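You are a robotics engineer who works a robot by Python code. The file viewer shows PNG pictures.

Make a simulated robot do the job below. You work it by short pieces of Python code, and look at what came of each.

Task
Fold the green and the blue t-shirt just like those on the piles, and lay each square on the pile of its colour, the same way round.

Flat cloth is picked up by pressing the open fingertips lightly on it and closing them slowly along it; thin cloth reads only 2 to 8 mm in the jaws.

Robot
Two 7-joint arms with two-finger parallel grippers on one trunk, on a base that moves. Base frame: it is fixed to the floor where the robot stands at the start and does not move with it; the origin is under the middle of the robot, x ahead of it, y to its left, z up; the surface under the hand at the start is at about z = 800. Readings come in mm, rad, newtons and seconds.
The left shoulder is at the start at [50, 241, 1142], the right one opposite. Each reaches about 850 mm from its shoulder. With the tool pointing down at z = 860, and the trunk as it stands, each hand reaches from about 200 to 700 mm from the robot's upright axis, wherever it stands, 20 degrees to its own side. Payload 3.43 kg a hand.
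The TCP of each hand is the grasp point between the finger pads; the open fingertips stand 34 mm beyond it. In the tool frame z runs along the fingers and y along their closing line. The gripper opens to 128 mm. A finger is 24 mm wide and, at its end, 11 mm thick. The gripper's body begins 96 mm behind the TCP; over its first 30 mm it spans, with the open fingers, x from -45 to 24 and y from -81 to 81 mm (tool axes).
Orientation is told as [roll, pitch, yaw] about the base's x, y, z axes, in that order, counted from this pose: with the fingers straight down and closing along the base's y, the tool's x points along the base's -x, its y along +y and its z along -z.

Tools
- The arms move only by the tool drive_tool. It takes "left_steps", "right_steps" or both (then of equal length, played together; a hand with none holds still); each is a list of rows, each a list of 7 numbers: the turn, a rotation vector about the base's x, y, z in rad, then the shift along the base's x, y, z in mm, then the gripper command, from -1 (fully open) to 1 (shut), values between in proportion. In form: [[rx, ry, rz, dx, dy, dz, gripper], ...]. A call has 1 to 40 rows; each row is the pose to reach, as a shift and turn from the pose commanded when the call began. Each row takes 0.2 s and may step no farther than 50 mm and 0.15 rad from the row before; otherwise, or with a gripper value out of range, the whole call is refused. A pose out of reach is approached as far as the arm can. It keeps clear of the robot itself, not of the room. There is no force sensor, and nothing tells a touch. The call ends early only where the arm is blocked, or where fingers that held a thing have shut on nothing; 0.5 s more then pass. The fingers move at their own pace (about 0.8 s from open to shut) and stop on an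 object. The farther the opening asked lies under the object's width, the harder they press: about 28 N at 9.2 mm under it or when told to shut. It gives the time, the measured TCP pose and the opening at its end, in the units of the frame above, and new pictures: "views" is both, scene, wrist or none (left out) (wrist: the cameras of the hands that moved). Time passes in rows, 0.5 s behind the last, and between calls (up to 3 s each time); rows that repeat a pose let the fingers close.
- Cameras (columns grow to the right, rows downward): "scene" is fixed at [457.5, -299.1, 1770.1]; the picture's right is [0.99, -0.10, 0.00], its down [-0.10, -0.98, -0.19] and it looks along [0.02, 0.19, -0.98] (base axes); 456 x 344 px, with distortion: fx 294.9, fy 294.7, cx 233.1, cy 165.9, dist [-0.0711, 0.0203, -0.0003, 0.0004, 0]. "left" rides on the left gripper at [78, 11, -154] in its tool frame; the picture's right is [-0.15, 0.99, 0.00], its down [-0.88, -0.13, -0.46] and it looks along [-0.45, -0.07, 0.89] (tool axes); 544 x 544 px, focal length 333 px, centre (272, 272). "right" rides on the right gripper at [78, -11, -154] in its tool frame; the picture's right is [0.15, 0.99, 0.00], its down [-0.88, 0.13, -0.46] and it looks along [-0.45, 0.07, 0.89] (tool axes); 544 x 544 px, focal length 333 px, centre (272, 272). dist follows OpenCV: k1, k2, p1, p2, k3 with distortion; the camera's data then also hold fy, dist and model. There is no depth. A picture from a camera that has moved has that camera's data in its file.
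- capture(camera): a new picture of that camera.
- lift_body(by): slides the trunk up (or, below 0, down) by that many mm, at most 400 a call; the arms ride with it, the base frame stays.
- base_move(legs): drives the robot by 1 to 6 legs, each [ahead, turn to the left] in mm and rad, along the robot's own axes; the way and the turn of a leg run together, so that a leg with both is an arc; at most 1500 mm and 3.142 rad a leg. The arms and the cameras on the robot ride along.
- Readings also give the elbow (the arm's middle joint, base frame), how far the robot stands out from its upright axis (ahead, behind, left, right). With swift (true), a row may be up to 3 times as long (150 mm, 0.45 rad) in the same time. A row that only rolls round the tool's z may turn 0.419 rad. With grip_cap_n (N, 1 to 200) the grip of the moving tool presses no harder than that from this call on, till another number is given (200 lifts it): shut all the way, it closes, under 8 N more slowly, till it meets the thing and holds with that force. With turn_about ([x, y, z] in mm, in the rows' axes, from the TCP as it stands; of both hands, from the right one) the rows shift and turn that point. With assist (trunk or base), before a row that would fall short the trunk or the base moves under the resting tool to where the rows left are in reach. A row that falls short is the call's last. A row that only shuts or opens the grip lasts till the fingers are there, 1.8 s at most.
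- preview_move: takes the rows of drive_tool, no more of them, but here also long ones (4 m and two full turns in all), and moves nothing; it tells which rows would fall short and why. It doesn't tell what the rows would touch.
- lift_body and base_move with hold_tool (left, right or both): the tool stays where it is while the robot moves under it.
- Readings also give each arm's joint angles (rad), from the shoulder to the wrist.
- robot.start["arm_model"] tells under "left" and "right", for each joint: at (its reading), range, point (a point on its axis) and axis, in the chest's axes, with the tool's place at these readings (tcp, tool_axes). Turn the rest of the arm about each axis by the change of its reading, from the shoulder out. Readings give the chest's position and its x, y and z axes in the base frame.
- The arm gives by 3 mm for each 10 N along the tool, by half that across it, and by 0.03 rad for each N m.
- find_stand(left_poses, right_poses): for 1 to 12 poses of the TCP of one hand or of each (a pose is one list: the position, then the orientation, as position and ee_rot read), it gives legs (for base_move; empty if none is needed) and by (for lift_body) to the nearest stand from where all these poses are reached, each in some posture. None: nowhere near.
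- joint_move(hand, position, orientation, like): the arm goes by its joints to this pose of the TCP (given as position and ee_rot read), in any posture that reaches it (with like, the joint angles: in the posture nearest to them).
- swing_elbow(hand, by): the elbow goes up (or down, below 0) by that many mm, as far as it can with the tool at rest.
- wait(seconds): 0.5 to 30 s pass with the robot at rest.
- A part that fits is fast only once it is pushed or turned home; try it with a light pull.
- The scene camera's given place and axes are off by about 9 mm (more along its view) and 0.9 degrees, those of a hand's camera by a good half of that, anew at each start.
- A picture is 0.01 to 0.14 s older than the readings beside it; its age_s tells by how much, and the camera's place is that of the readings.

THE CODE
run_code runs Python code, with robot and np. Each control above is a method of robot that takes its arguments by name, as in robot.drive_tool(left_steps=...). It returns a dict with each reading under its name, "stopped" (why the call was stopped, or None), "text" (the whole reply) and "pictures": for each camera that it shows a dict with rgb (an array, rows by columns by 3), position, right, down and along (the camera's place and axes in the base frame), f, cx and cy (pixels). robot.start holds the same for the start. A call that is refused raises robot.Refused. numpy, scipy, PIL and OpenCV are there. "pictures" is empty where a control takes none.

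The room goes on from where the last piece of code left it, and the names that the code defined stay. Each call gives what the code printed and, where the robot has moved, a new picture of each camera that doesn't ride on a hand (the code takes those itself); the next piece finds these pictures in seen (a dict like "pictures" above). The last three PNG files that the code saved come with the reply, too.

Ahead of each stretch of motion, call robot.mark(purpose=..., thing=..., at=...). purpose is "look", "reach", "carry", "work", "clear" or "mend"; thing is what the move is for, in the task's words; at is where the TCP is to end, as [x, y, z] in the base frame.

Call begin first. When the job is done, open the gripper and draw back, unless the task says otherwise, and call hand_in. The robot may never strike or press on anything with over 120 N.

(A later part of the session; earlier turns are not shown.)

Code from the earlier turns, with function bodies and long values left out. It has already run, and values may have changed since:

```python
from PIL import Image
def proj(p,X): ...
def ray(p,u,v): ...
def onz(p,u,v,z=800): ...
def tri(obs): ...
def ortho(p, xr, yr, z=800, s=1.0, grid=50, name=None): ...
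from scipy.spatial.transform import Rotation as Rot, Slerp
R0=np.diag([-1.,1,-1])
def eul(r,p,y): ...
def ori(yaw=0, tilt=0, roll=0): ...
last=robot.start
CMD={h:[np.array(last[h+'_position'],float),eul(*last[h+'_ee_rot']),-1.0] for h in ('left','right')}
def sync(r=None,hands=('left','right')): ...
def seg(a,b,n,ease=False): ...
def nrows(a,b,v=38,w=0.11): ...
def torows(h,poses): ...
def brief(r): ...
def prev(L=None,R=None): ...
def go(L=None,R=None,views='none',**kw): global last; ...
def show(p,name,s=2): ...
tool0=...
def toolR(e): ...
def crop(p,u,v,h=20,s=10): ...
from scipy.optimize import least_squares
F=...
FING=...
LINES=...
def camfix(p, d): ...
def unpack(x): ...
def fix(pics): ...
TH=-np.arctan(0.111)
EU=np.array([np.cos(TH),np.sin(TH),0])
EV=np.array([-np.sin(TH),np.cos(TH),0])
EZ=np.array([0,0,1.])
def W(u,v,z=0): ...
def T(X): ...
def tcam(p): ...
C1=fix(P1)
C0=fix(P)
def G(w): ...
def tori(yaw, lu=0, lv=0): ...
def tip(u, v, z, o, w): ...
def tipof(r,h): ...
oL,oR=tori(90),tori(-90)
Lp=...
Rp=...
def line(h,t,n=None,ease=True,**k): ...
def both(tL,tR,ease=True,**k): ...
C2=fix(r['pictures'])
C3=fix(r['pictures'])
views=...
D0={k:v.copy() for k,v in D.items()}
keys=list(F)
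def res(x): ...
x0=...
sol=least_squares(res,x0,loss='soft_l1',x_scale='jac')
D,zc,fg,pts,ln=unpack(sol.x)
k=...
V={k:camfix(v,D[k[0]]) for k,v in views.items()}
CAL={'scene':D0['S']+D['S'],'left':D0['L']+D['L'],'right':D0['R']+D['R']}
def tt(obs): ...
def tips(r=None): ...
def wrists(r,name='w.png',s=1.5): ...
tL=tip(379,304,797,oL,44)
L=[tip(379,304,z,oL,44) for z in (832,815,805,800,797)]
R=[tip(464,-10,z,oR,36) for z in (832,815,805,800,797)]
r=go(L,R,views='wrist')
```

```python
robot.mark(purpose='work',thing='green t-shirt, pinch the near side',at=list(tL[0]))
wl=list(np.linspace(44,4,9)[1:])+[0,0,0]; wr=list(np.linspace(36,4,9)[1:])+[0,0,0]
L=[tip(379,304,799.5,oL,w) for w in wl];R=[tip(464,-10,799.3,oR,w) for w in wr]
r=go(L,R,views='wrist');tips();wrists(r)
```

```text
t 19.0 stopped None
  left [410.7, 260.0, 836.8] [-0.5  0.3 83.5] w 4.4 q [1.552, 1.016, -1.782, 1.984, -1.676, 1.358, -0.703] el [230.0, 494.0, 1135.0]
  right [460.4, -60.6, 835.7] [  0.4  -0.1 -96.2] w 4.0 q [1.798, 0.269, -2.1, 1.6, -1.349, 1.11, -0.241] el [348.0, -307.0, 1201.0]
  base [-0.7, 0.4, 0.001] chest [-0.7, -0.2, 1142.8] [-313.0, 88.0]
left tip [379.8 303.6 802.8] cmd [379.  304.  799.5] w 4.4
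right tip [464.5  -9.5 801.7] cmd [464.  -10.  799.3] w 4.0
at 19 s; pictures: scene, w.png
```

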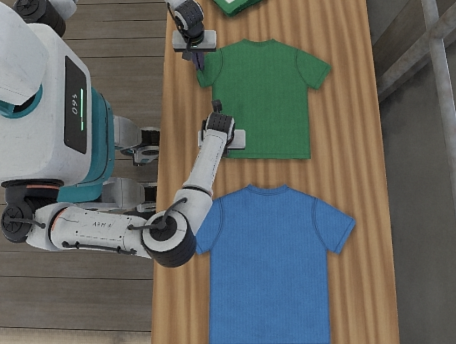

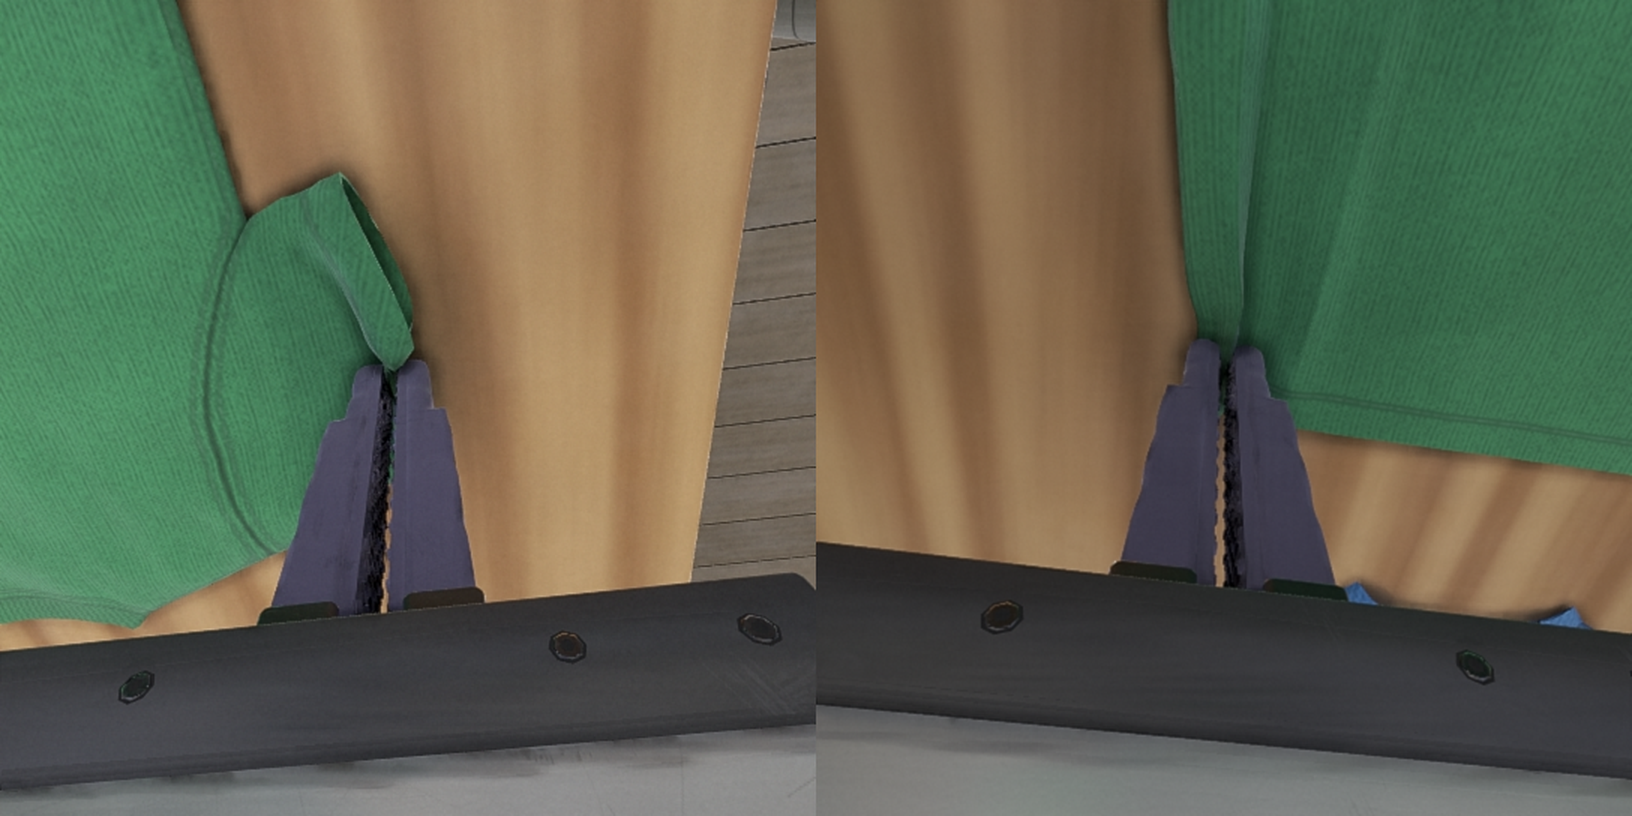

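```python
def path(h,keys,v=25,w=0.1,ns=None):
    out=[];a=CMD[h]
    for i,b in enumerate(keys):
        out+=seg(a,b,ns[i] if ns else nrows(a,b,v,w));a=b
    return out
def scene_o(r=None,name='s.png',ur=(200,950),vr=(-150,620),z=805,s=1.3):
    p=(r['pictures'] if r else robot.capture(camera='scene')['pictures'])['scene']
    return ortho(tcam(camfix(p,CAL['scene'])),ur,vr,z=z,s=s,name=name)
robot.mark(purpose='work',thing='green t-shirt, draw closer and fold the near side over',at=list(tip(490,304,815,oL,0)[0]))
L=path('left',[tip(372,304,812,oL,0),tip(270,304,822,oL,0),tip(255,304,828,oL,0)],ns=[2,6,2])
R=path('right',[tip(457,-10,809,oR,0),tip(355,-10,814,oR,0),tip(340,-10,816,oR,0)],ns=[2,6,2])
r=go(L,R,views='both');tips();wrists(r);scene_o(r);
```

```text
t 21.5 stopped None
  left [287.2, 274.1, 861.9] [ 0.1  0.2 83.5] w 4.4 q [1.6, 1.321, -1.798, 2.452, -1.716, 1.436, -0.545] el [145.0, 537.0, 1140.0]
  right [337.3, -47.5, 850.5] [  0.   -0.1 -96.3] w 4.0 q [1.918, 0.272, -2.103, 2.049, -1.445, 1.045, 0.19] el [338.0, -308.0, 1236.0]
  base [-0.7, 0.4, 0.001] chest [0.2, -0.1, 1141.7] [-313.0, 88.0]
left tip [255.1 304.  827.9] cmd [255. 304. 828.] w 4.4
right tip [340.5 -10.1 816.5] cmd [340. -10. 816.] w 4.0
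at 22 s; pictures: scene, w.png, s.png
```

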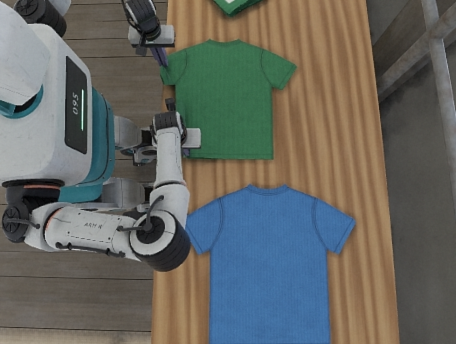

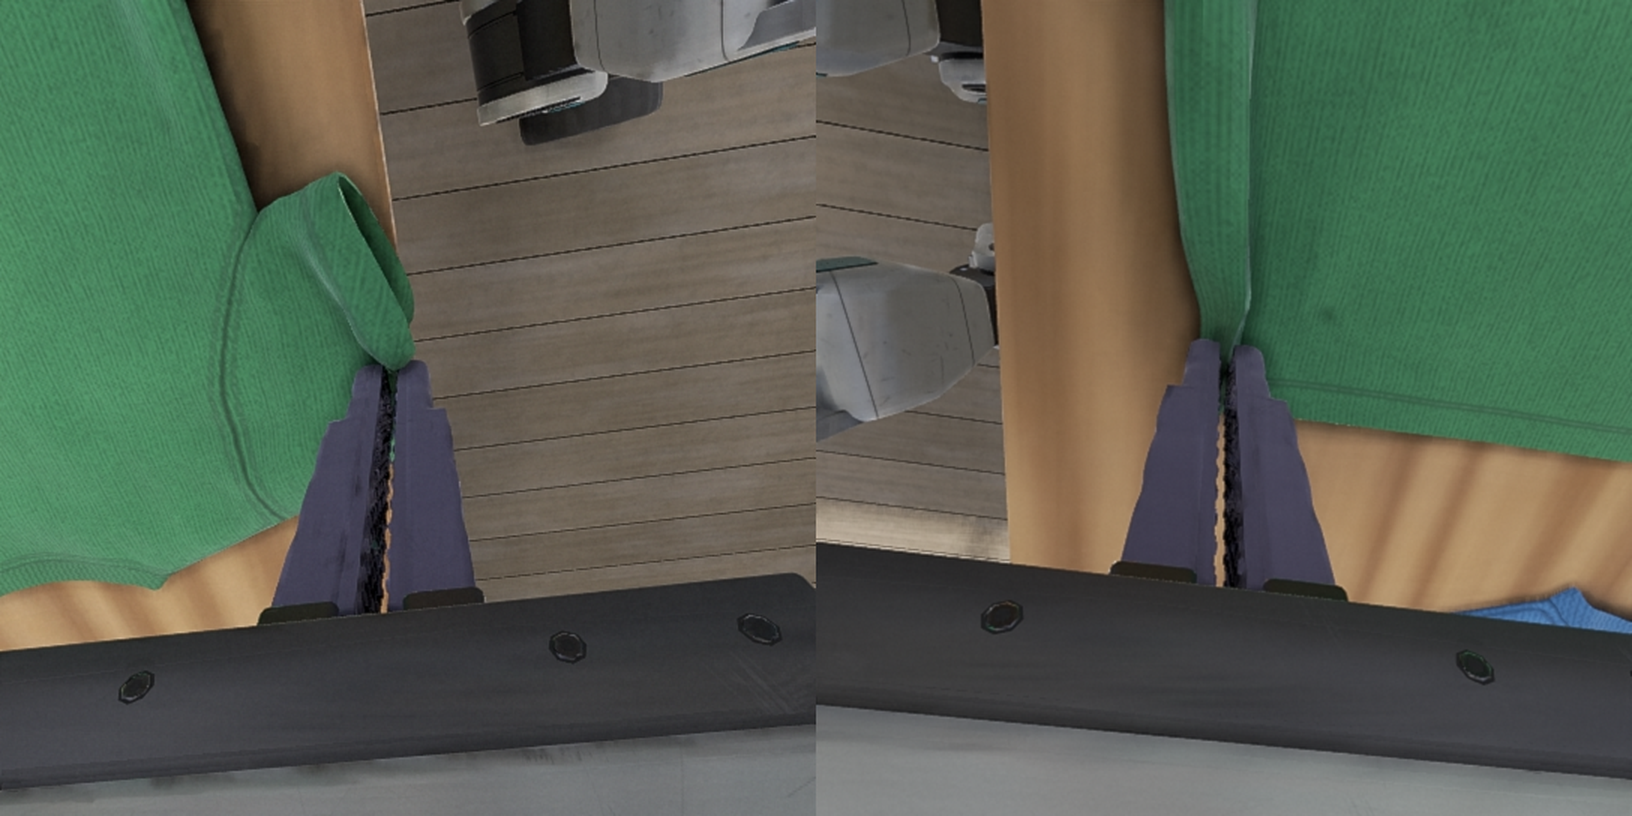

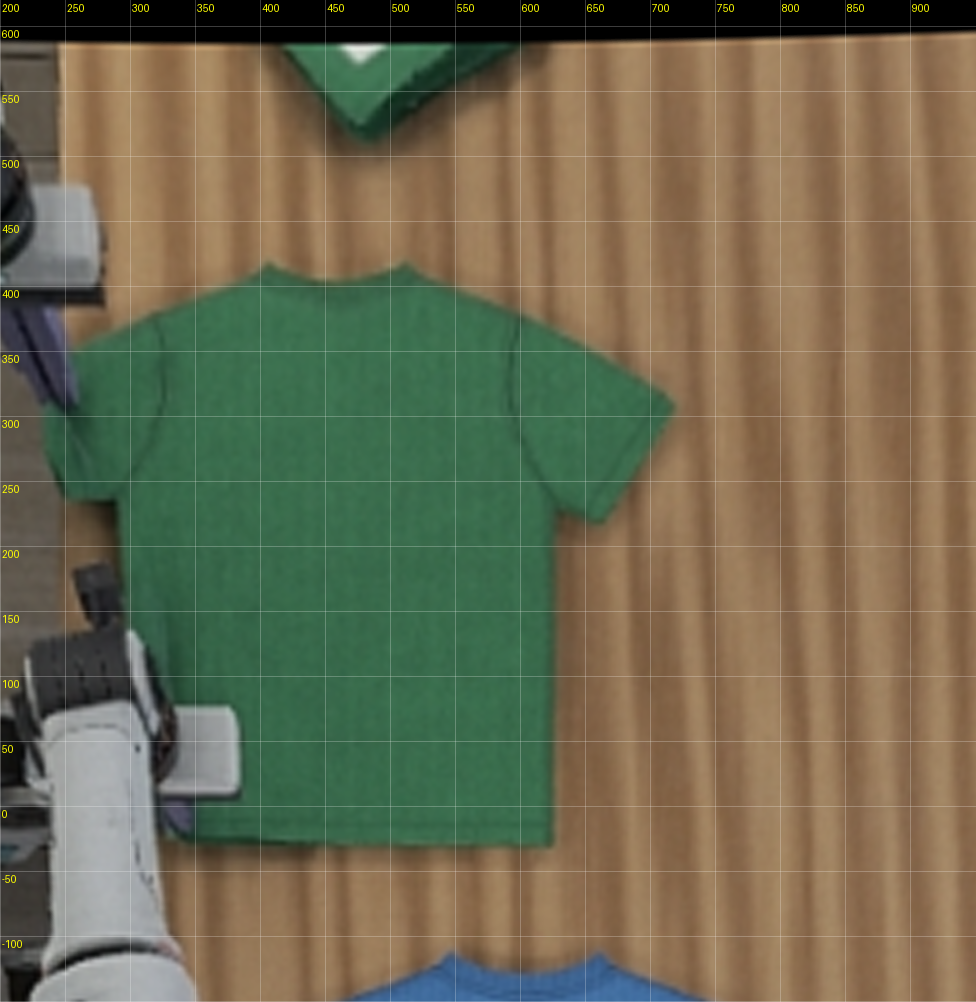

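```python
def arc(p0,p1,hgt,n,o0,o1,w=0):
    # half ellipse of the fingertips from p0 to p1 (table axes), hgt above the chord
    p0=np.array(p0,float);p1=np.array(p1,float);s=Slerp([0,1],Rot.concatenate([o0,o1]));out=[]
    for i in range(1,n+1):
        t=i/n;a=np.pi*t;c=(1-np.cos(a))/2
        p=p0+(p1-p0)*c+np.array([0,0,hgt*np.sin(a)])
        out.append(tip(*p,s(min(t,1)),w))
    return out
L=arc((255,304,828),(480,304,820),80,14,oL,tori(90,25))
R=arc((340,-10,816),(400,-10,818),20,14,oR,tori(-90,35))
prev(L,R)
r=go(L,R,views='both');tips();wrists(r);scene_o(r);
```

```text
every row is in reach
t 25.1 stopped None
  left [524.6, 247.3, 850.4] [24.9 -0.1 83.9] w 4.4 q [1.51, 0.372, -1.77, 0.785, -1.326, 1.789, -1.267] el [345.0, 335.0, 1121.0]
  right [415.6, -55.8, 846.1] [-35.    0.2 -96.3] w 4.0 q [1.573, 0.19, -1.951, 1.119, -0.888, 1.583, -0.649] el [358.0, -281.0, 1136.0]
  base [-0.7, 0.4, 0.001] chest [-0.0, -0.0, 1143.2] [-313.0, 88.0]
left tip [479.8 303.7 819.6] cmd [480. 304. 820.] w 4.4
right tip [399.7  -9.5 818.3] cmd [400. -10. 818.] w 4.0
at 25 s; pictures: scene, w.png, s.png
```

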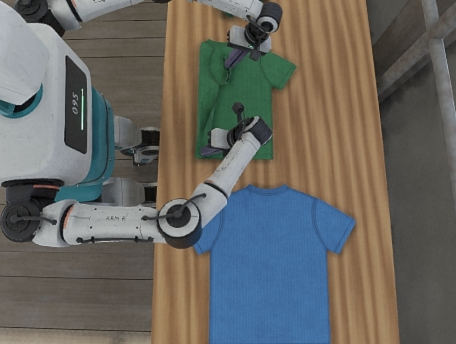

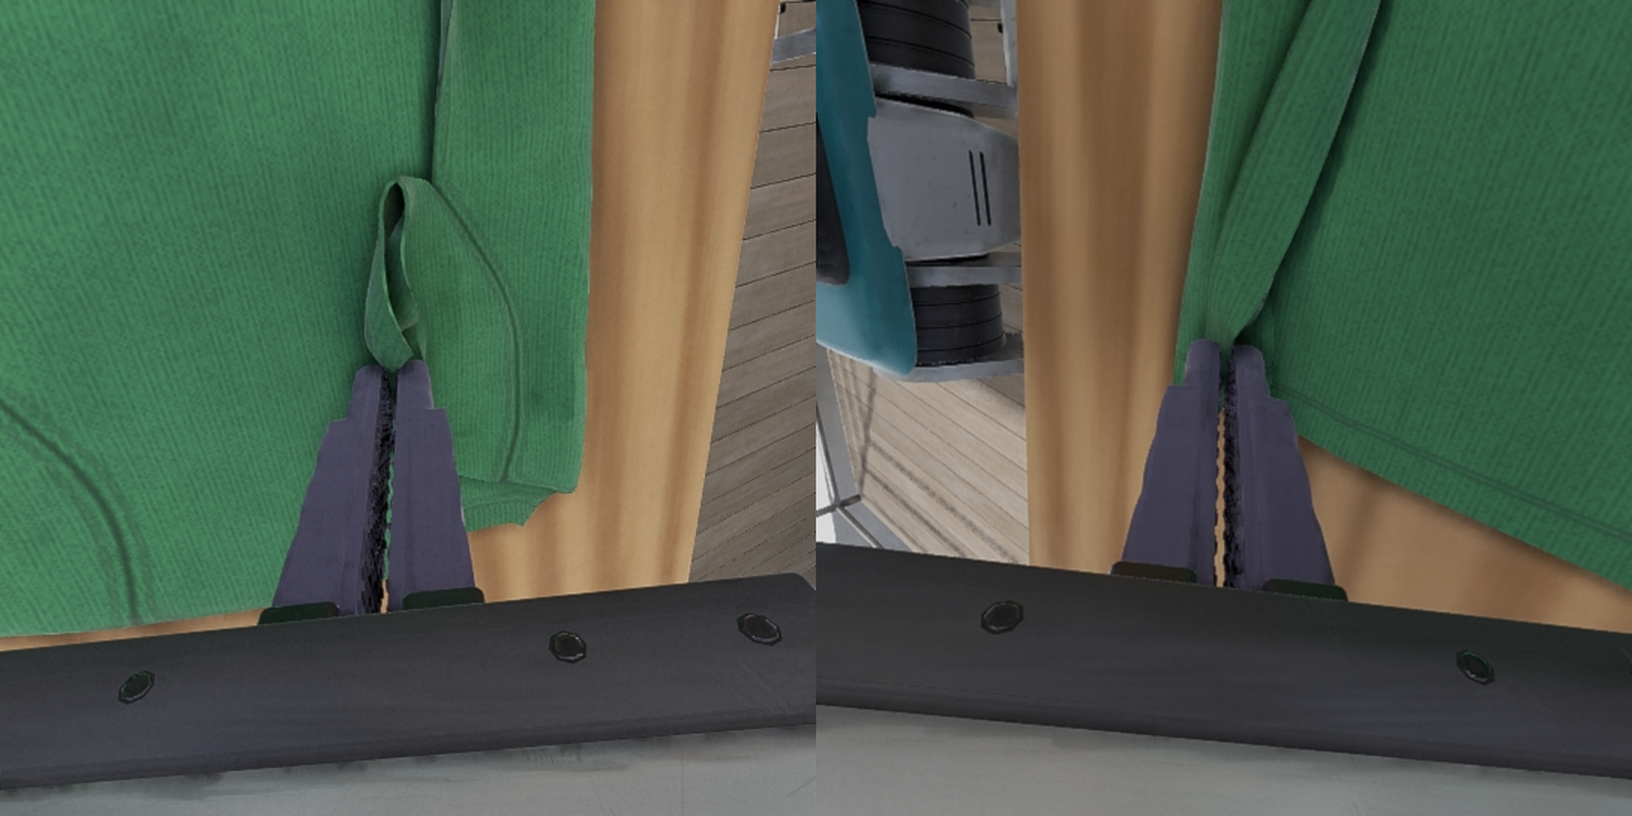

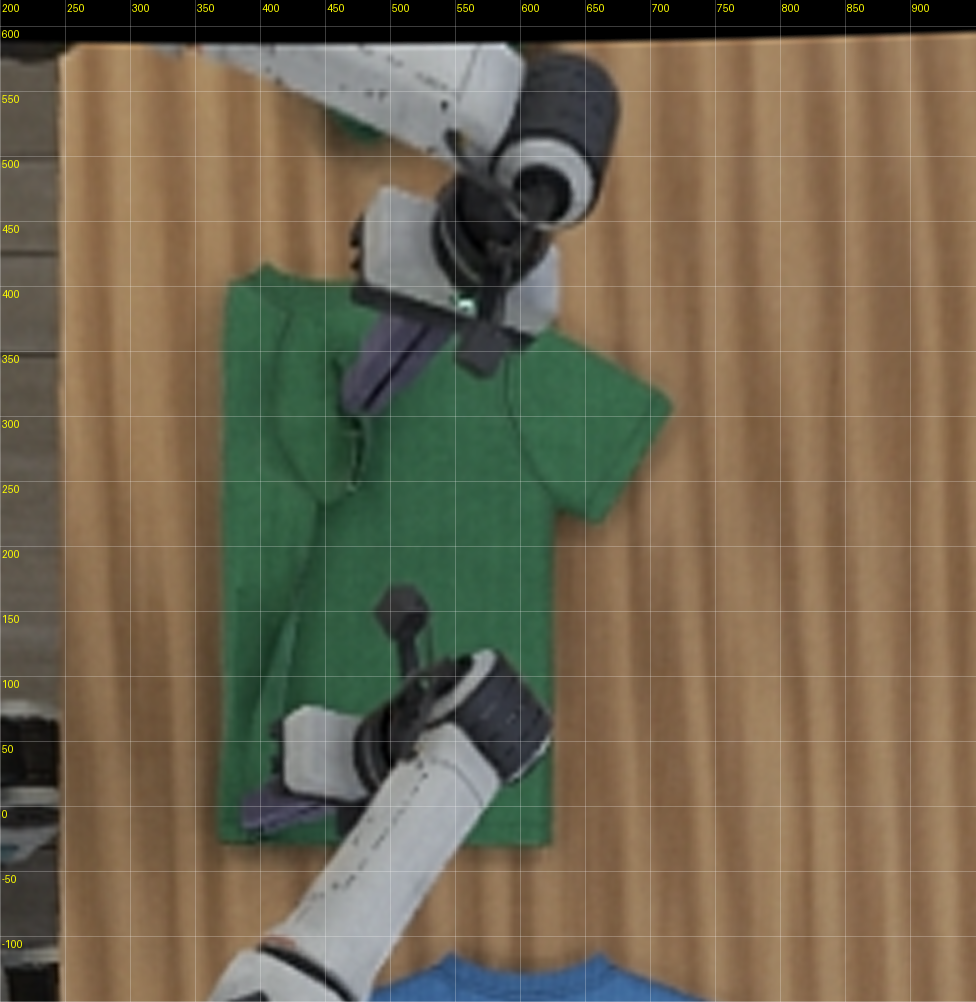

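```python
robot.mark(purpose='clear',thing='green t-shirt, near side',at=list(tip(530,304,900,oL,0)[0]))
L=path('left',[tip(483,304,823,tori(90,25),18),tip(488,304,827,tori(90,25),36),tip(520,304,850,tori(90,17),44),tip(540,304,900,tori(90,3),44)],ns=[2,2,3,3])
R=path('right',[tip(403,-10,822,tori(-90,35),18),tip(408,-10,827,tori(-90,35),36),tip(440,-10,850,tori(-90,25),36),tip(470,-10,900,tori(-90,8),36)],ns=[2,2,3,3])
r=go(L,R,views='both');tips();wrists(r);scene_o(r);
```

```text
t 27.6 stopped None
  left [571.9, 242.5, 934.5] [ 3.   0.  83.6] w 44.0 q [1.696, 0.557, -1.705, 1.141, -1.422, 1.6, -1.105] el [322.0, 388.0, 1173.0]
  right [470.6, -61.9, 934.1] [ -7.8   0.1 -96.2] w 36.0 q [1.901, 0.283, -1.967, 1.435, -1.079, 1.388, -0.445] el [338.9, -310.0, 1232.0]
  base [-0.7, 0.4, 0.001] chest [0.2, -0.0, 1141.4] [-313.0, 88.0]
left tip [539.9 304.1 900.5] cmd [540. 304. 900.] w 44.0
right tip [469.9  -9.5 900.4] cmd [470. -10. 900.] w 36.0
at 28 s; pictures: scene, w.png, s.png
```

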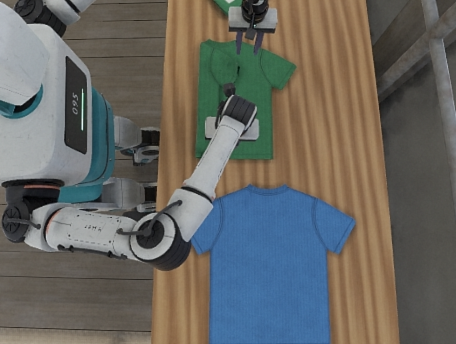

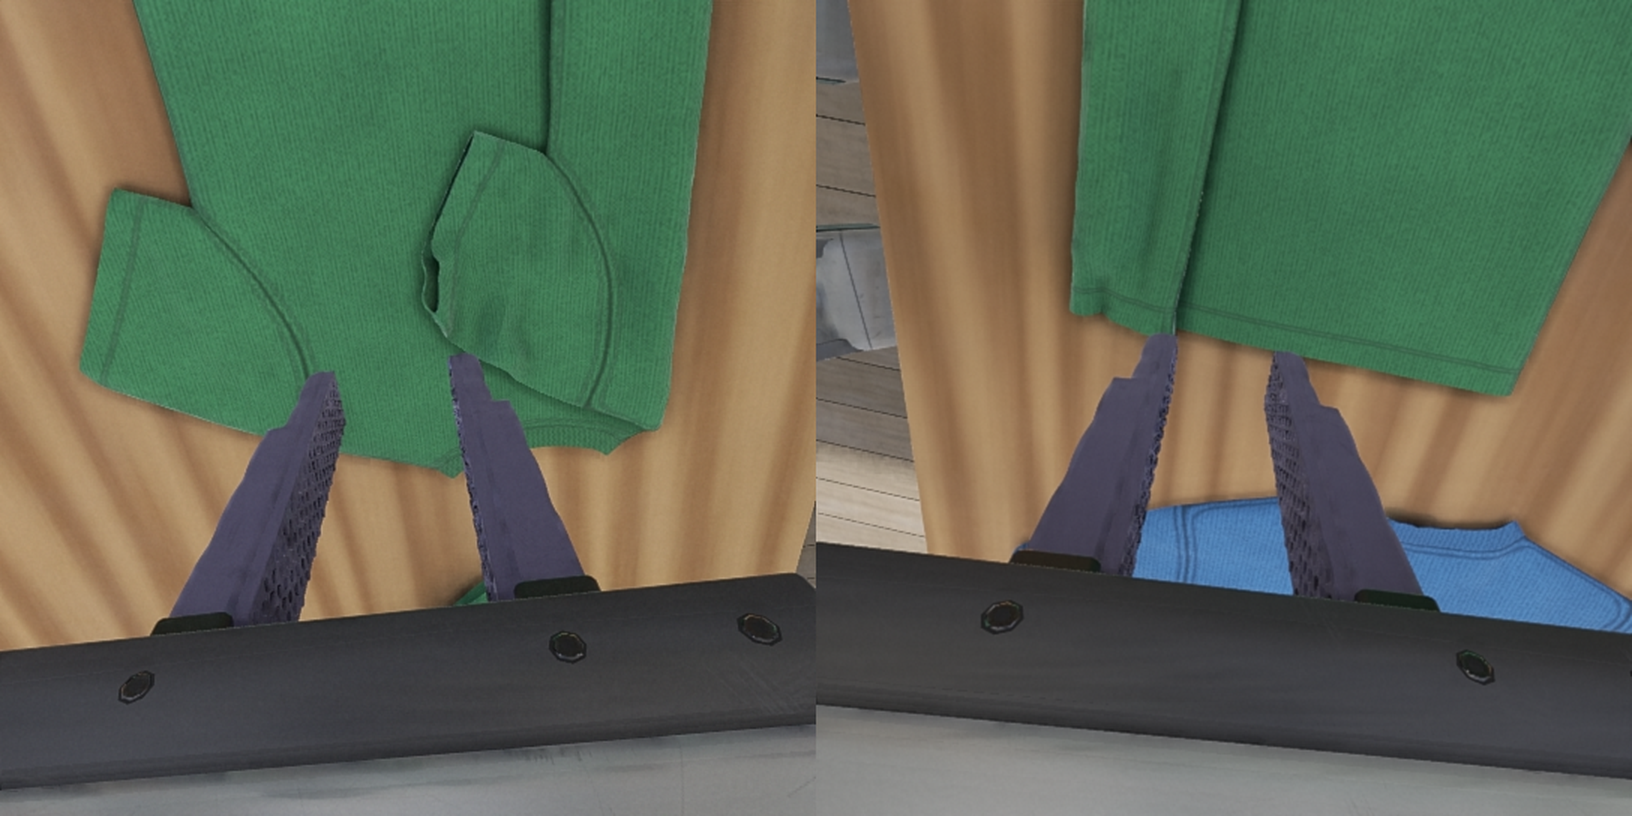

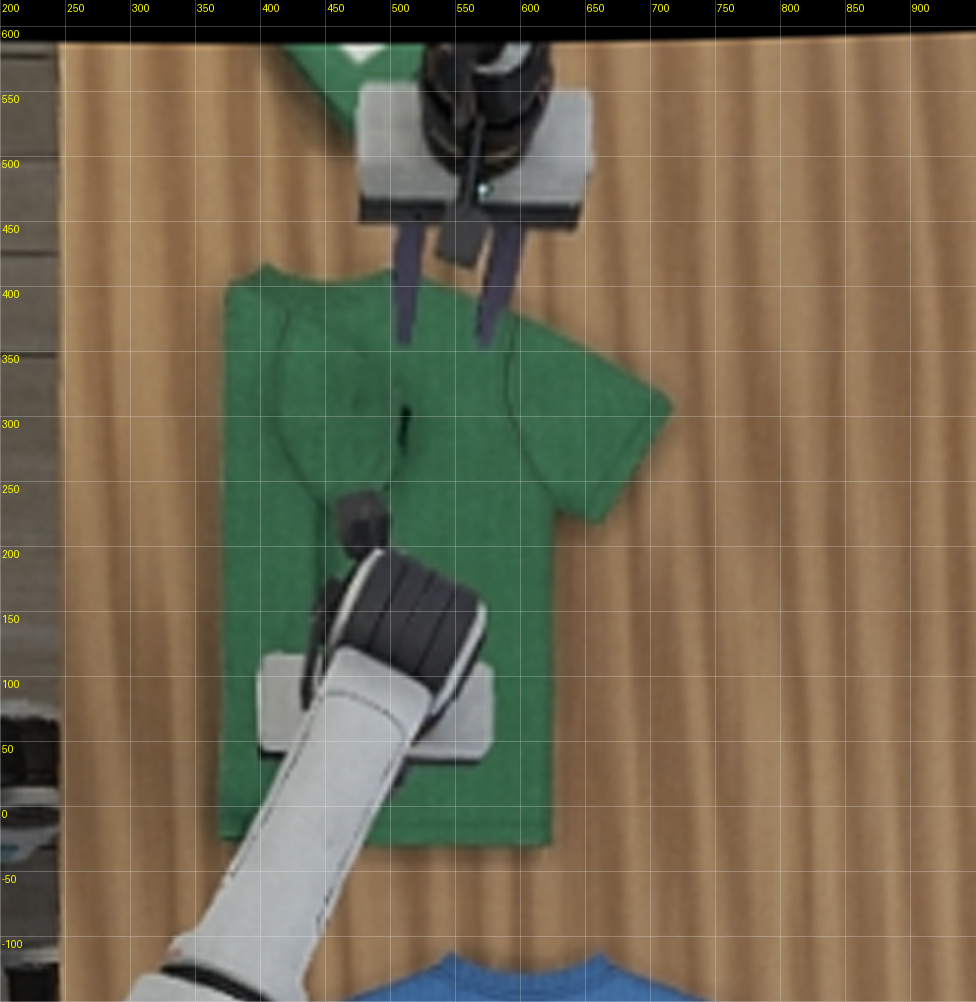

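```python
C4=fix(r['pictures'])
a,_=ortho(tcam(C4['left']),(330,750),(130,450),z=806,s=2.4)
b,_=ortho(tcam(C4['right']),(330,750),(-80,160),z=806,s=2.4)
I=Image.new('RGB',(a.size[0],a.size[1]+b.size[1]));I.paste(a,(0,0));I.paste(b,(0,a.size[1]));I.save('o.png')
Image.fromarray(np.hstack([crop(C4['left'],335,175,100,4),crop(C4['right'],215,170,100,4)])).save('z.png')
```

```text
at 28 s; pictures: o.png, z.png
```

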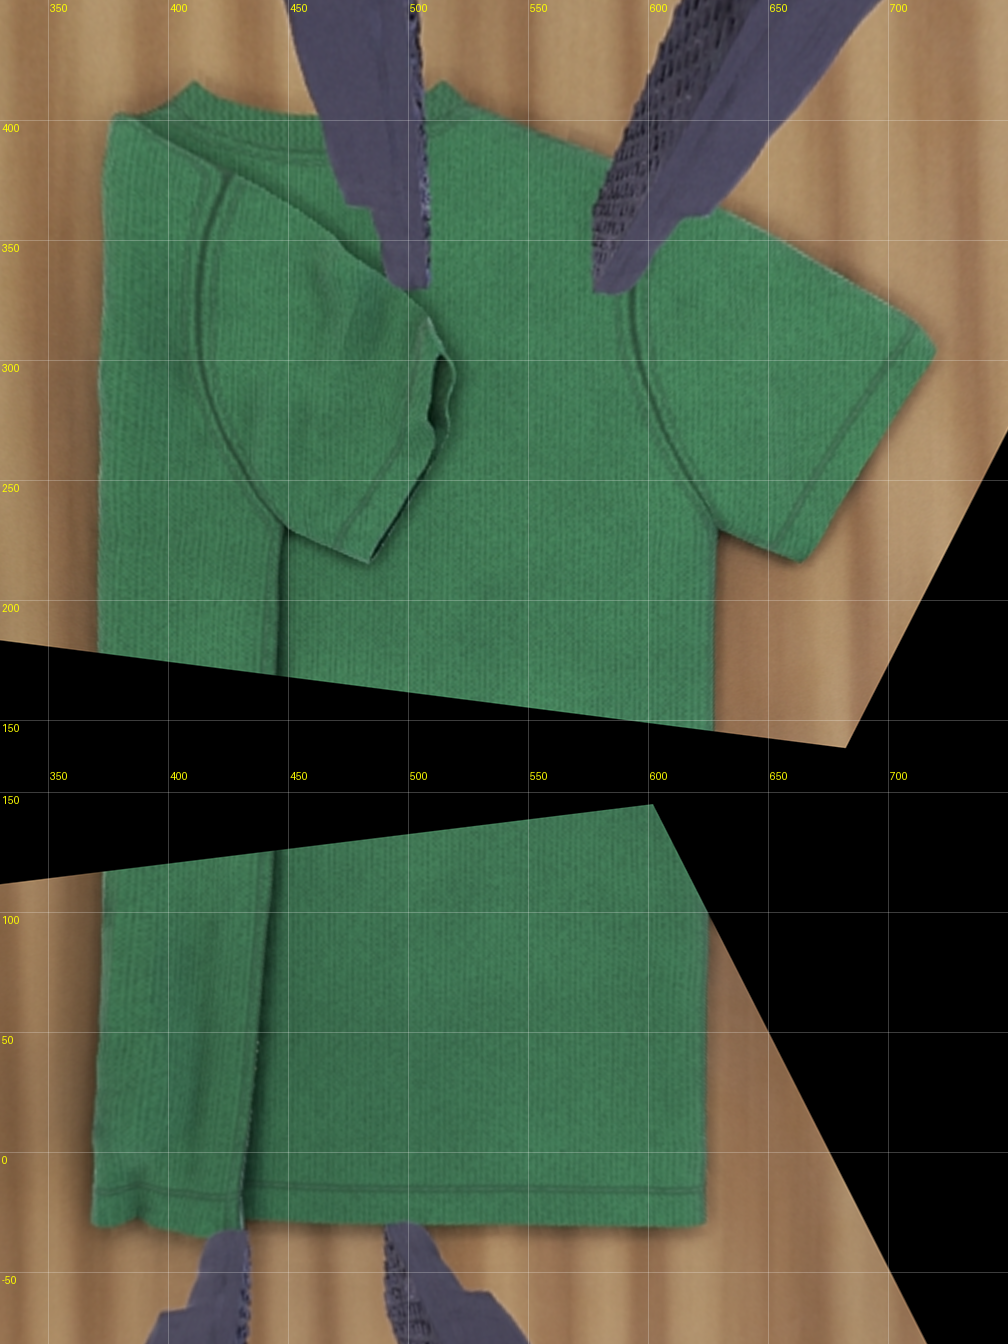

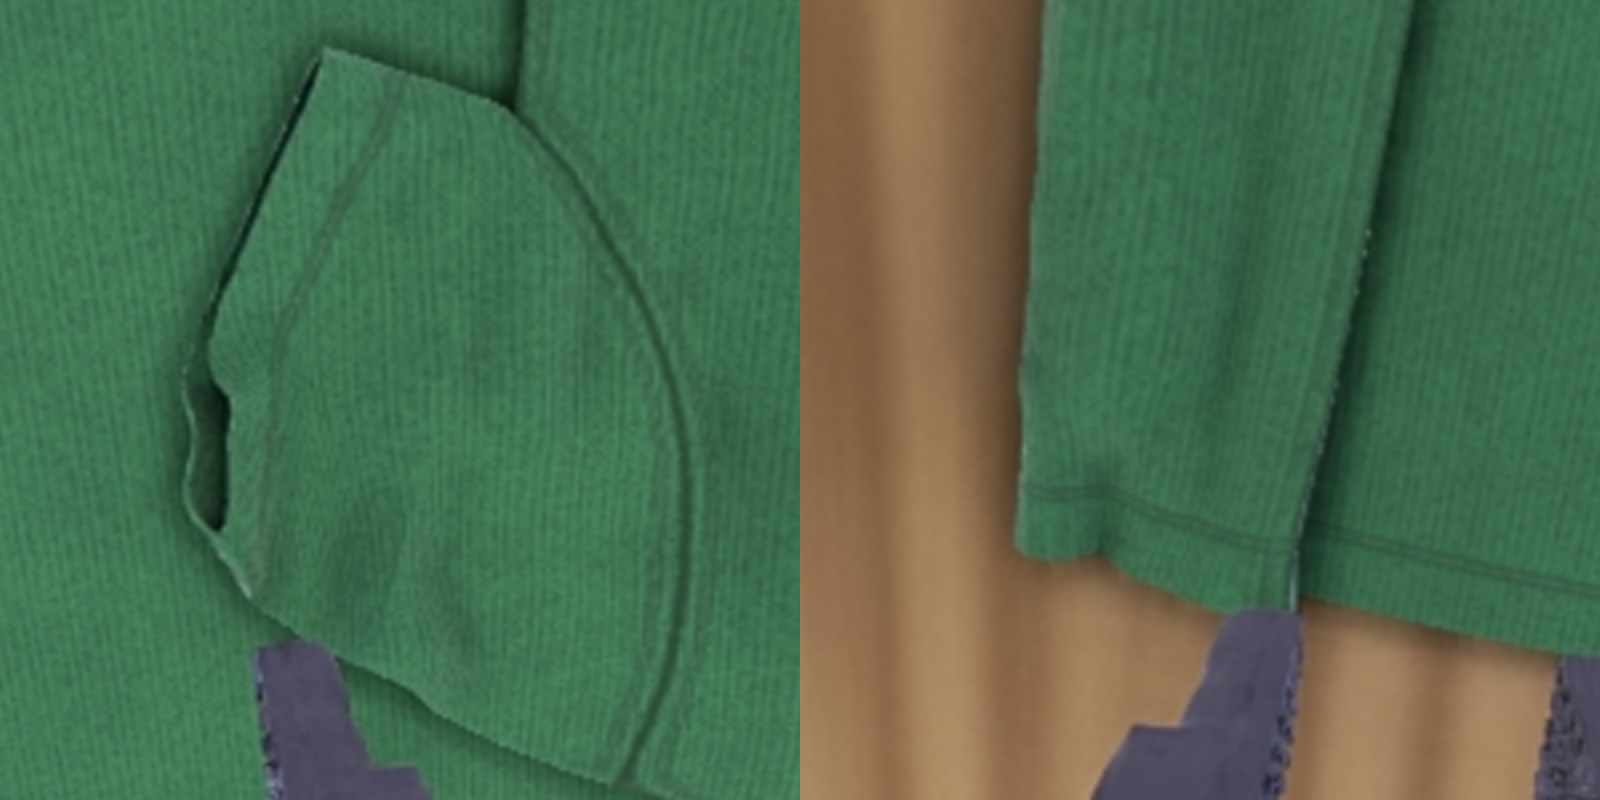

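```python
def basepose(r=None):
    r=r or last; x,y,h=r['robot x, y, heading']; return np.array([x,y,0.]),h
def hyp(poses,stand):
    # stand: (u,v,heading deg) in table axes -> equivalent poses for the robot where it is now
    b,h=basepose(); s=W(stand[0],stand[1]); Rr=Rot.from_euler('z',h-(np.radians(stand[2])+TH))
    return [[b+Rr.apply(np.asarray(p[0])-s),Rr*p[1],p[2]] for p in poses]
def rz(a): return Rot.from_euler('z',a,degrees=True)
def rv(a): return Rot.from_rotvec(EV*np.radians(a))
def ru(a): return Rot.from_rotvec(-EU*np.radians(a))
def pv(L,R,stand=None):
    if stand is not None:
        L=hyp(L,stand) if L else None;R=hyp(R,stand) if R else None
    try: return prev(L,R)
    except robot.Refused as e: print('refused',e)
farL=[tip(685,300,850,oL,44),tip(685,300,800,oL,44),tip(550,300,920,oL,0),tip(435,300,820,tori(90,-35),0),tip(400,300,900,tori(90,-10),44)]
farR=[tip(600,-12,850,oR,44),tip(600,-12,800,oR,44),tip(550,-12,840,oR,0),tip(515,-12,818,tori(-90,-35),0),tip(470,-12,900,tori(-90,-10),44)]
def hemseq(yl,ll,lr):
    L=[tip(528,-12,850,tori(yl,ll),44),tip(528,-12,800,tori(yl,ll),44),tip(528,60,940,tori(yl,ll),0),tip(528,200,990,tori(yl,ll),0),tip(528,370,830,tori(yl,ll,25),0),tip(528,300,900,tori(yl,ll),0),tip(528,200,800,tori(yl,ll,-15),0)]
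    R=[tip(391,-12,850,tori(-180,lr),44),tip(391,-12,800,tori(-180,lr),44),tip(391,60,940,tori(-180,lr),0),tip(391,200,990,tori(-180,lr),0),tip(391,370,830,tori(-180,lr,25),0),tip(391,300,900,tori(-180,lr),0),tip(391,200,800,tori(-180,lr,-15),0)]
    return L,R
for st in [(60,160,0),(60,200,0)]:
    print(st,'far'); pv(farL,farR,st)
    for cfg in [(180,0,-12),(0,5,-25)]:
        print(st,cfg);L,R=hemseq(*cfg);pv(L,R,st)
```

```text
(60, 160, 0) far
left hand would fall short: row 4, 5 (row 4: joint 4 at its end (1 is at the shoulder); short by 8.0 mm and 0.035 rad; another posture of the arm reaches the last pose; with assist the robot looks for a place from which the rows are in reach)
(60, 160, 0) (180, 0, -12)
left hand would fall short: row 1, 2, 3 (row 1: the arm would meet the robot's body; short by 34.0 mm and 0.14 rad; the last pose is in reach with the trunk moved by -300.0 mm; with assist the robot looks for a place from which the rows are in reach)
right hand would fall short: row 5, 6 (row 5: the arm would meet the robot's body; short by 158.0 mm and 0.297 rad; another posture of the arm reaches the last pose; with assist the robot looks for a place from which the rows are in reach)
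(60, 160, 0) (0, 5, -25)
left hand would fall short: row 1, 2, 3 (row 1: the arm would meet the robot's body; short by 48.0 mm and 0.175 rad; the last pose is in reach with the trunk moved by -300.0 mm; with assist the robot looks for a place from which the rows are in reach)
right hand would fall short: row 1, 2, 3, 5, 6 (row 1: joint 4 at its end (1 is at the shoulder); short by 34.0 mm and 0.262 rad; another posture of the arm reaches the last pose; with assist the robot looks for a place from which the rows are in reach)
(60, 200, 0) far
every row is in reach
(60, 200, 0) (180, 0, -12)
left hand would fall short: row 1, 2, 3 (row 1: the arm would meet the robot's body; short by 80.0 mm and 0.297 rad; no clear posture reaches the last pose from here; it does with the base 100.0 mm ahead and 0.0 to the left; it does with the tool turned by [0.367, -0.349, -0.087] rad about the base axes; with assist the robot looks for a place from which the rows are in reach)
right hand would fall short: row 5, 6 (row 5: the arm would meet the robot's body; short by 122.0 mm and 0.227 rad; another posture of the arm reaches the last pose; with assist the robot looks for a place from which the rows are in reach)
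(60, 200, 0) (0, 5, -25)
left hand would fall short: row 1, 2, 3 (row 1: the arm would meet the robot's body; short by 93.0 mm and 0.279 rad; no clear posture reaches the last pose from here; it does with the base 100.0 mm ahead and 0.0 to the left and the trunk moved by -150.0; it does with the tool turned by [-0.524, 0.0, 0.052] rad about the base axes; with assist the robot looks for a place from which the rows are in reach)
right hand would fall short: row 1, 2, 3, 4, 5, 6 (row 1: joint 4 at its end (1 is at the shoulder); short by 45.0 mm and 0.314 rad; another posture of the arm reaches the last pose; with assist the robot looks for a place from which the rows are in reach)
at 28 s; pictures: scene
```

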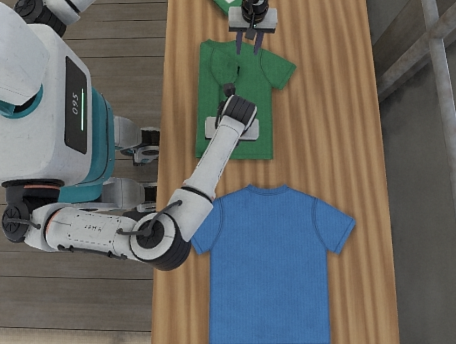

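```python
import time
def ok(L=None,R=None):
    kw={}
    if L: kw['left_steps']=torows('left',L)
    if R: kw['right_steps']=torows('right',R)
    t=robot.preview_move(**kw)['text']; return t.startswith('every row'),t
t0=time.time()
def bt(x,y,z,o): return [np.array([x,y,z])+o.apply([0,0,34]),o,0]
park=[bt(400,-420,900,ori(-90))]
for z in (800,1000):
  for x in (300,350,400,450,500,550):
    ys=list(range(100,-261,-20))
    L=[bt(x,300,z,ori(120))]+[bt(x,y,z,ori(120)) for y in ys]
    o,t=ok(L,park*len(L))
    import re
    m=re.search(r'left hand would fall short: row (\d+).*?\(row \d+: ([^;]*);',t)
    print(z,x,(ys[int(m.group(1))-2],m.group(2)) if m else t[:80])
print(time.time()-t0)
```

```text
800 300 (-180, "the arm would meet the robot's body")
800 350 (-180, "the arm would meet the robot's body")
800 400 (-180, "the arm would meet the robot's body")
800 450 (-160, "the arm would meet the robot's body")
800 500 (-140, "the arm would meet the robot's body")
800 550 (-100, "the arm would meet the robot's body")
1000 300 (-180, "the arm would meet the robot's body")
1000 350 (-180, "the arm would meet the robot's body")
1000 400 (-160, "the arm would meet the robot's body")
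1000 450 (-160, "the arm would meet the robot's body")
1000 500 (-120, "the arm would meet the robot's body")
1000 550 (-80, "the arm would meet the robot's body")
3.558854341506958
at 28 s; pictures: scene
```

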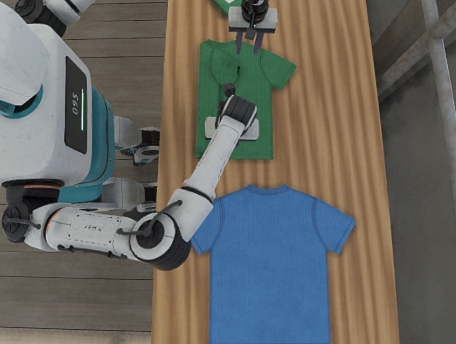

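```python
def far(ll,lr):
    L=[tip(693,301,850,oL,32),tip(693,301,800,oL,32),tip(550,301,920,oL,0),tip(428,301,824,tori(90,ll),0),tip(380,301,815,oL,44),tip(380,301,900,oL,44)]
    R=[tip(605,-13,850,oR,28),tip(605,-13,800,oR,28),tip(550,-13,840,oR,0),tip(505,-13,818,tori(-90,lr),0),tip(460,-13,815,oR,44),tip(460,-13,900,oR,44)]
    return L,R
def hem1(yl,ll,lr,vm=270):
    L=[tip(530,-12,850,tori(yl,ll),32),tip(530,-12,800,tori(yl,ll),32),tip(530,50,920,tori(yl,ll),0),tip(530,vm,960,tori(yl,ll),0)]
    R=[tip(388,-12,850,tori(-180,lr),32),tip(388,-12,800,tori(-180,lr),32),tip(388,50,920,tori(-180,lr),0),tip(388,vm,960,tori(-180,lr),0)]
    return L,R
def hem2(yl,ll,lr,lv,lp,vm=270):
    L=[tip(530,vm,960,tori(yl,ll),0),tip(532,370,830,tori(yl,ll,lv),0),tip(532,420,825,tori(yl,ll),0),tip(532,330,900,tori(yl,ll),0),tip(530,205,800,tori(yl,ll,lp),0),tip(530,300,1030,tori(yl,ll),0)]
    R=[tip(388,vm,960,tori(-180,lr),0),tip(390,370,830,tori(-180,lr,lv),0),tip(390,420,825,tori(-180,lr),0),tip(390,330,900,tori(-180,lr),0),tip(388,205,800,tori(-180,lr,lp),0),tip(388,300,1030,tori(-180,lr),0)]
    return L,R
for st in [(65,260,-22)]:
    print(st,'far'); pv(*far(-15,-30),st)
    for cfg in [(180,0,0),(180,0,-6),(180,3,-10),(0,5,-18),(0,10,-22)]:
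        print(st,cfg);pv(*hem1(*cfg,vm=230),st)
```

```text
(65, 260, -22) far
every row is in reach
(65, 260, -22) (180, 0, 0)
every row is in reach
(65, 260, -22) (180, 0, -6)
every row is in reach
(65, 260, -22) (180, 3, -10)
every row is in reach
(65, 260, -22) (0, 5, -18)
every row is in reach
(65, 260, -22) (0, 10, -22)
left hand would fall short: row 2 (row 2: the arm would meet the robot's body; short by 45.0 mm and 0.0 rad; another posture of the arm reaches the last pose; with assist the robot looks for a place from which the rows are in reach)
at 28 s; pictures: scene
```

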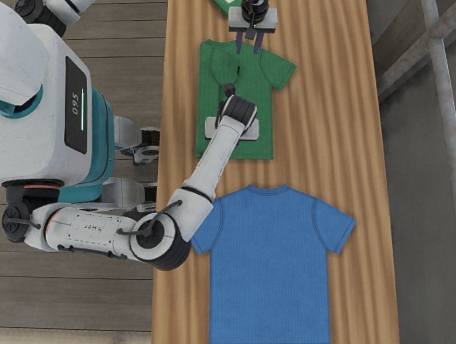

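```python
st=(65,260,-22)
for yl in (180,0):
  gaps=list(range(220,40,-10))
  L=[tip(530,50,900,tori(yl),32)]*(len(gaps)+1); R=[tip(300,50,900,tori(-180),32)]+[tip(530-g,50,900,tori(-180),32) for g in gaps]
  print(yl,gaps); pv(L,R,st)
for st in [(65,260,3),(65,260,8)]:
    for cfg in [(180,0,-8,20,-5),(180,0,-8,15,0)]:
        print(st,cfg);pv(*hem2(*cfg,vm=230),st)
```

```text
180 [220, 210, 200, 190, 180, 170, 160, 150, 140, 130, 120, 110, 100, 90, 80, 70, 60, 50]
right hand would fall short: row 12, 13, 14, 15, 16, 17, 18, 19 (row 12: the arm would meet the other arm; short by 6.0 mm and 0.0 rad; another posture of the arm reaches the last pose; with assist the robot looks for a place from which the rows are in reach)
0 [220, 210, 200, 190, 180, 170, 160, 150, 140, 130, 120, 110, 100, 90, 80, 70, 60, 50]
right hand would fall short: row 12, 13, 14, 15, 16, 17, 18, 19 (row 12: the arm would meet the other arm; short by 5.0 mm and 0.0 rad; another posture of the arm reaches the last pose; with assist the robot looks for a place from which the rows are in reach)
(65, 260, 3) (180, 0, -8, 20, -5)
right hand would fall short: row 2, 3 (row 2: the arm would meet the robot's body; short by 20.0 mm and 0.035 rad; another posture of the arm reaches the last pose; with assist the robot looks for a place from which the rows are in reach)
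(65, 260, 3) (180, 0, -8, 15, 0)
every row is in reach
(65, 260, 8) (180, 0, -8, 20, -5)
every row is in reach
(65, 260, 8) (180, 0, -8, 15, 0)
every row is in reach
at 28 s; pictures: scene
```

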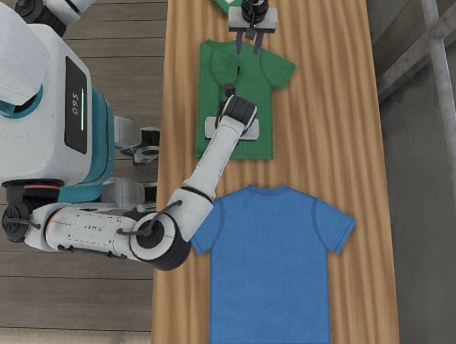

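```python
def lean(dirdeg,a):
    # wrist leans by a degrees towards table direction dirdeg
    d=W(np.cos(np.radians(dirdeg)),np.sin(np.radians(dirdeg)));return Rot.from_rotvec(np.cross(EZ,d)*np.radians(a))
def pair(c,z,ang,half,back=0,w=0,ll=0,lr=8):
    # c: centre (u,v); ang: direction from right hand to left hand; back: lean towards ang+90
    n=np.array([np.cos(np.radians(ang)),np.sin(np.radians(ang))]);c=np.array(c,float)
    oL_=lean(ang+90,back)*lean(ang,ll)*tori(180+ang);oR_=lean(ang+90,back)*lean(ang+180,lr)*tori(-180+ang)
    return tip(*(c+half*n),z,oL_,w),tip(*(c-half*n),z,oR_,w)
d=np.array([np.cos(np.radians(38)),np.sin(np.radians(38))]);e=np.array([437,577])
seq=[pair((420,400),1050,27,71),pair((450,500),1070,60,71,5),pair((520,600),1070,100,71,20),pair(e+205*d,1060,128,71,32),pair(e+120*d,960,128,71,35),pair(e,850,128,71,40)]
for st in [(65,260,30),(65,260,36),(65,260,42)]:
    print(st);pv([s[0] for s in seq],[s[1] for s in seq],st)
def rcam(p,c,ang):
    q=tcam(p);Rm=rz(-ang).as_matrix();q['position']=Rm@(q['position']-[c[0],c[1],0])
    for k in ('right','down','along'): q[k]=Rm@q[k]
    return q
ims=[ortho(rcam(V[k],c,a),(-150,150),(-130,130),z=830,s=2.2)[0] for k,c,a in [('L1',(510,635),38),('L2',(510,635),38),('R1',(535,-785),2),('R2',(535,-785),2)]]
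Image.fromarray(np.vstack([np.hstack([np.array(i) for i in ims[:2]]),np.hstack([np.array(i) for i in ims[2:]])])).save('o.png')
```

```text
(65, 260, 30)
left hand would fall short: row 4, 5 (row 4: the arm is stretched; short by 60.0 mm and 3.683 rad; another posture of the arm reaches the last pose; with assist the robot looks for a place from which the rows are in reach)
right hand would fall short: row 4 (row 4: the arm would meet the other arm; short by 28.0 mm and 0.105 rad; another posture of the arm reaches the last pose; with assist the robot looks for a place from which the rows are in reach)
(65, 260, 36)
left hand would fall short: row 4 (row 4: the arm is stretched; short by 69.0 mm and 4.171 rad; another posture of the arm reaches the last pose; with assist the robot looks for a place from which the rows are in reach)
(65, 260, 42)
left hand would fall short: row 1, 4 (row 1: the arm would meet the robot's body; short by 19.0 mm and 0.052 rad; another posture of the arm reaches the last pose; with assist the robot looks for a place from which the rows are in reach)
at 28 s; pictures: scene, o.png
```

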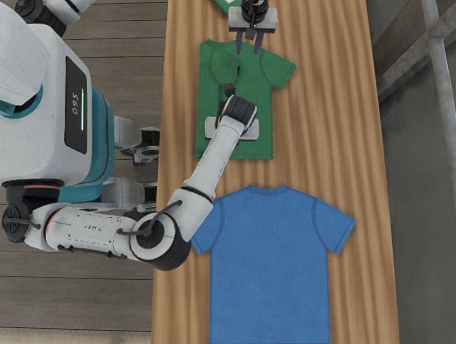

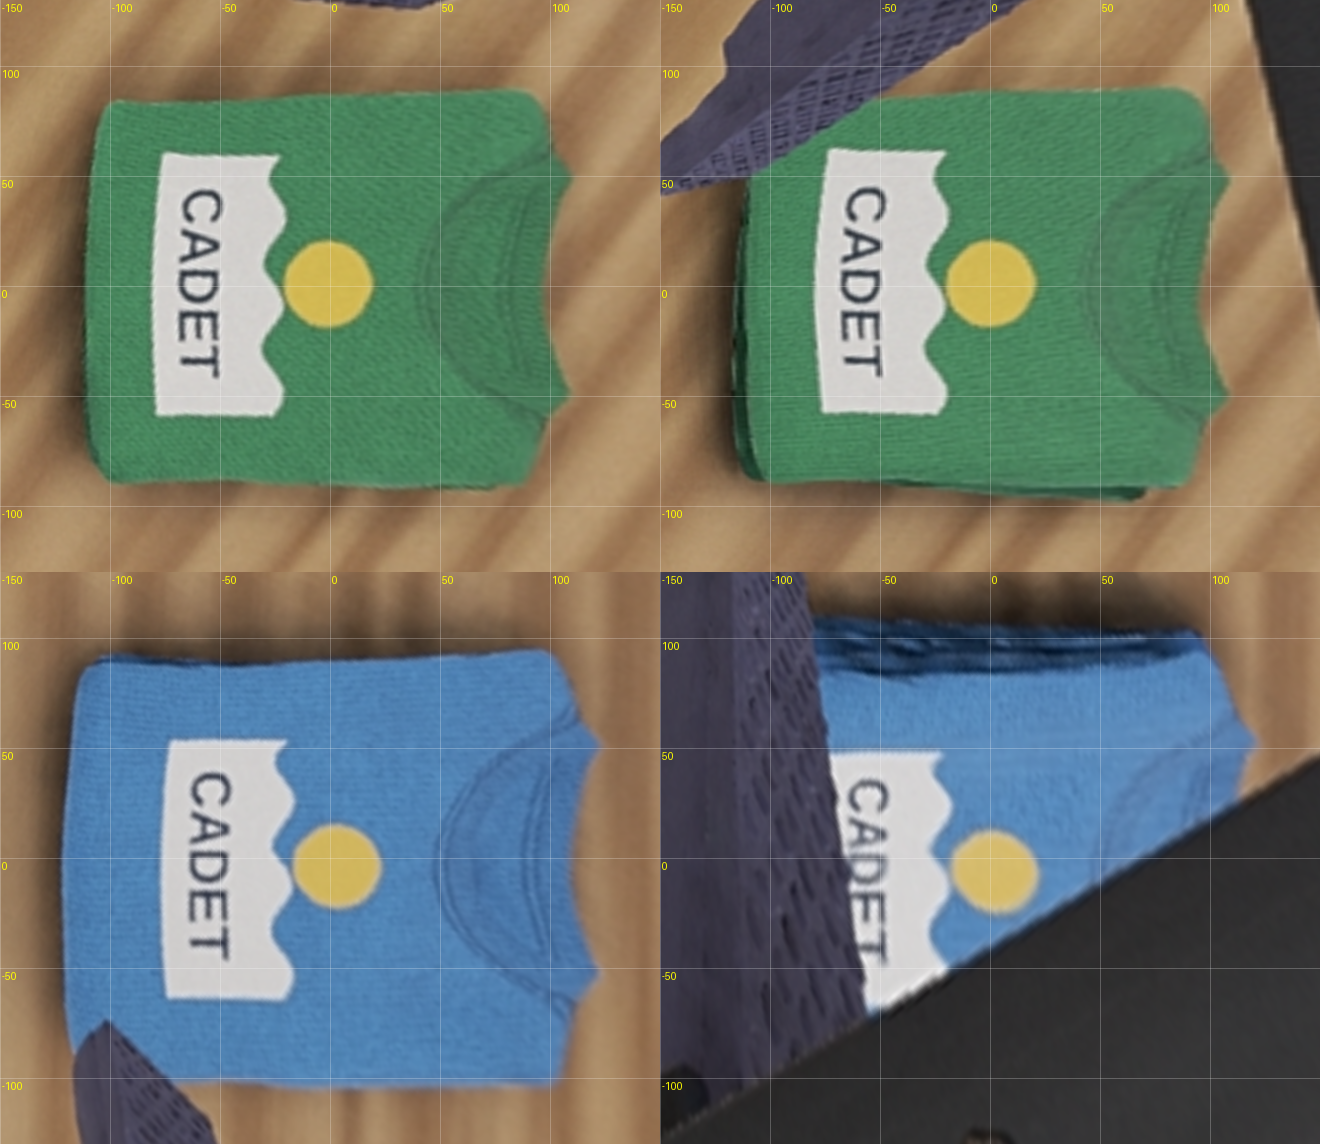

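```python
def pair(c,z,ang,half,back=0,w=0,ll=5,lr=13):
    n=np.array([np.cos(np.radians(ang)),np.sin(np.radians(ang))]);c=np.array(c,float)
    oL_=lean(ang+90,back)*lean(ang,ll)*tori(ang);oR_=lean(ang+90,back)*lean(ang+180,lr)*tori(-180+ang)
    return tip(*(c+half*n),z,oL_,w),tip(*(c-half*n),z,oR_,w)
def camgap(a,b):
    return np.linalg.norm(a[0]+a[1].as_matrix()@R0@[78,11,-154]-b[0]-b[1].as_matrix()@R0@[78,-11,-154])
def pvs(seq,st=None): return pv([s[0] for s in seq],[s[1] for s in seq],st)
print('camgap',camgap(*pair((0,0),900,0,77)))
e=np.array([509,634])-100*d
seq=[pair((420,400),1050,27,77),pair((450,500),1070,60,77,5),pair((520,600),1070,100,77,20),pair(e+205*d,1060,128,77,32),pair(e+120*d,960,128,77,35),pair(e,850,128,77,40)]
for st in [(65,260,30),(65,260,36)]:
    print(st);pvs(seq,st)
for st in [(65,260,-22),(65,260,-25)]:
    print(st);pvs([pair((458,-12),860,0,77),pair((458,-12),800,0,77),pair((458,50),930,0,77),pair((458,230),980,0,77)],st)
for st in [(65,260,5),(65,260,8)]:
    print(st);pvs([pair((458,230),980,0,77),pair((460,370),830,0,77,20),pair((460,420),825,0,77),pair((460,330),900,0,77),pair((460,205),800,0,77,-5),pair((460,300),1030,0,77)],st)
```

```text
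camgap 59.345226933441445
(65, 260, 30)
every row is in reach
(65, 260, 36)
every row is in reach
(65, 260, -22)
every row is in reach
(65, 260, -25)
every row is in reach
(65, 260, 5)
right hand would fall short: row 2 (row 2: the arm would meet the robot's body; short by 22.0 mm and 0.035 rad; another posture of the arm reaches the last pose; with assist the robot looks for a place from which the rows are in reach)
(65, 260, 8)
left hand would fall short: row 5 (row 5: the arm would meet the robot's body; short by 13.0 mm and 0.0 rad; no clear posture reaches the last pose from here; it does with the base 100.0 mm ahead and 0.0 to the left; it does with the tool turned by [-0.07, -0.524, 0.0] rad about the base axes; with assist the robot looks for a place from which the rows are in reach)
at 28 s; pictures: scene
```

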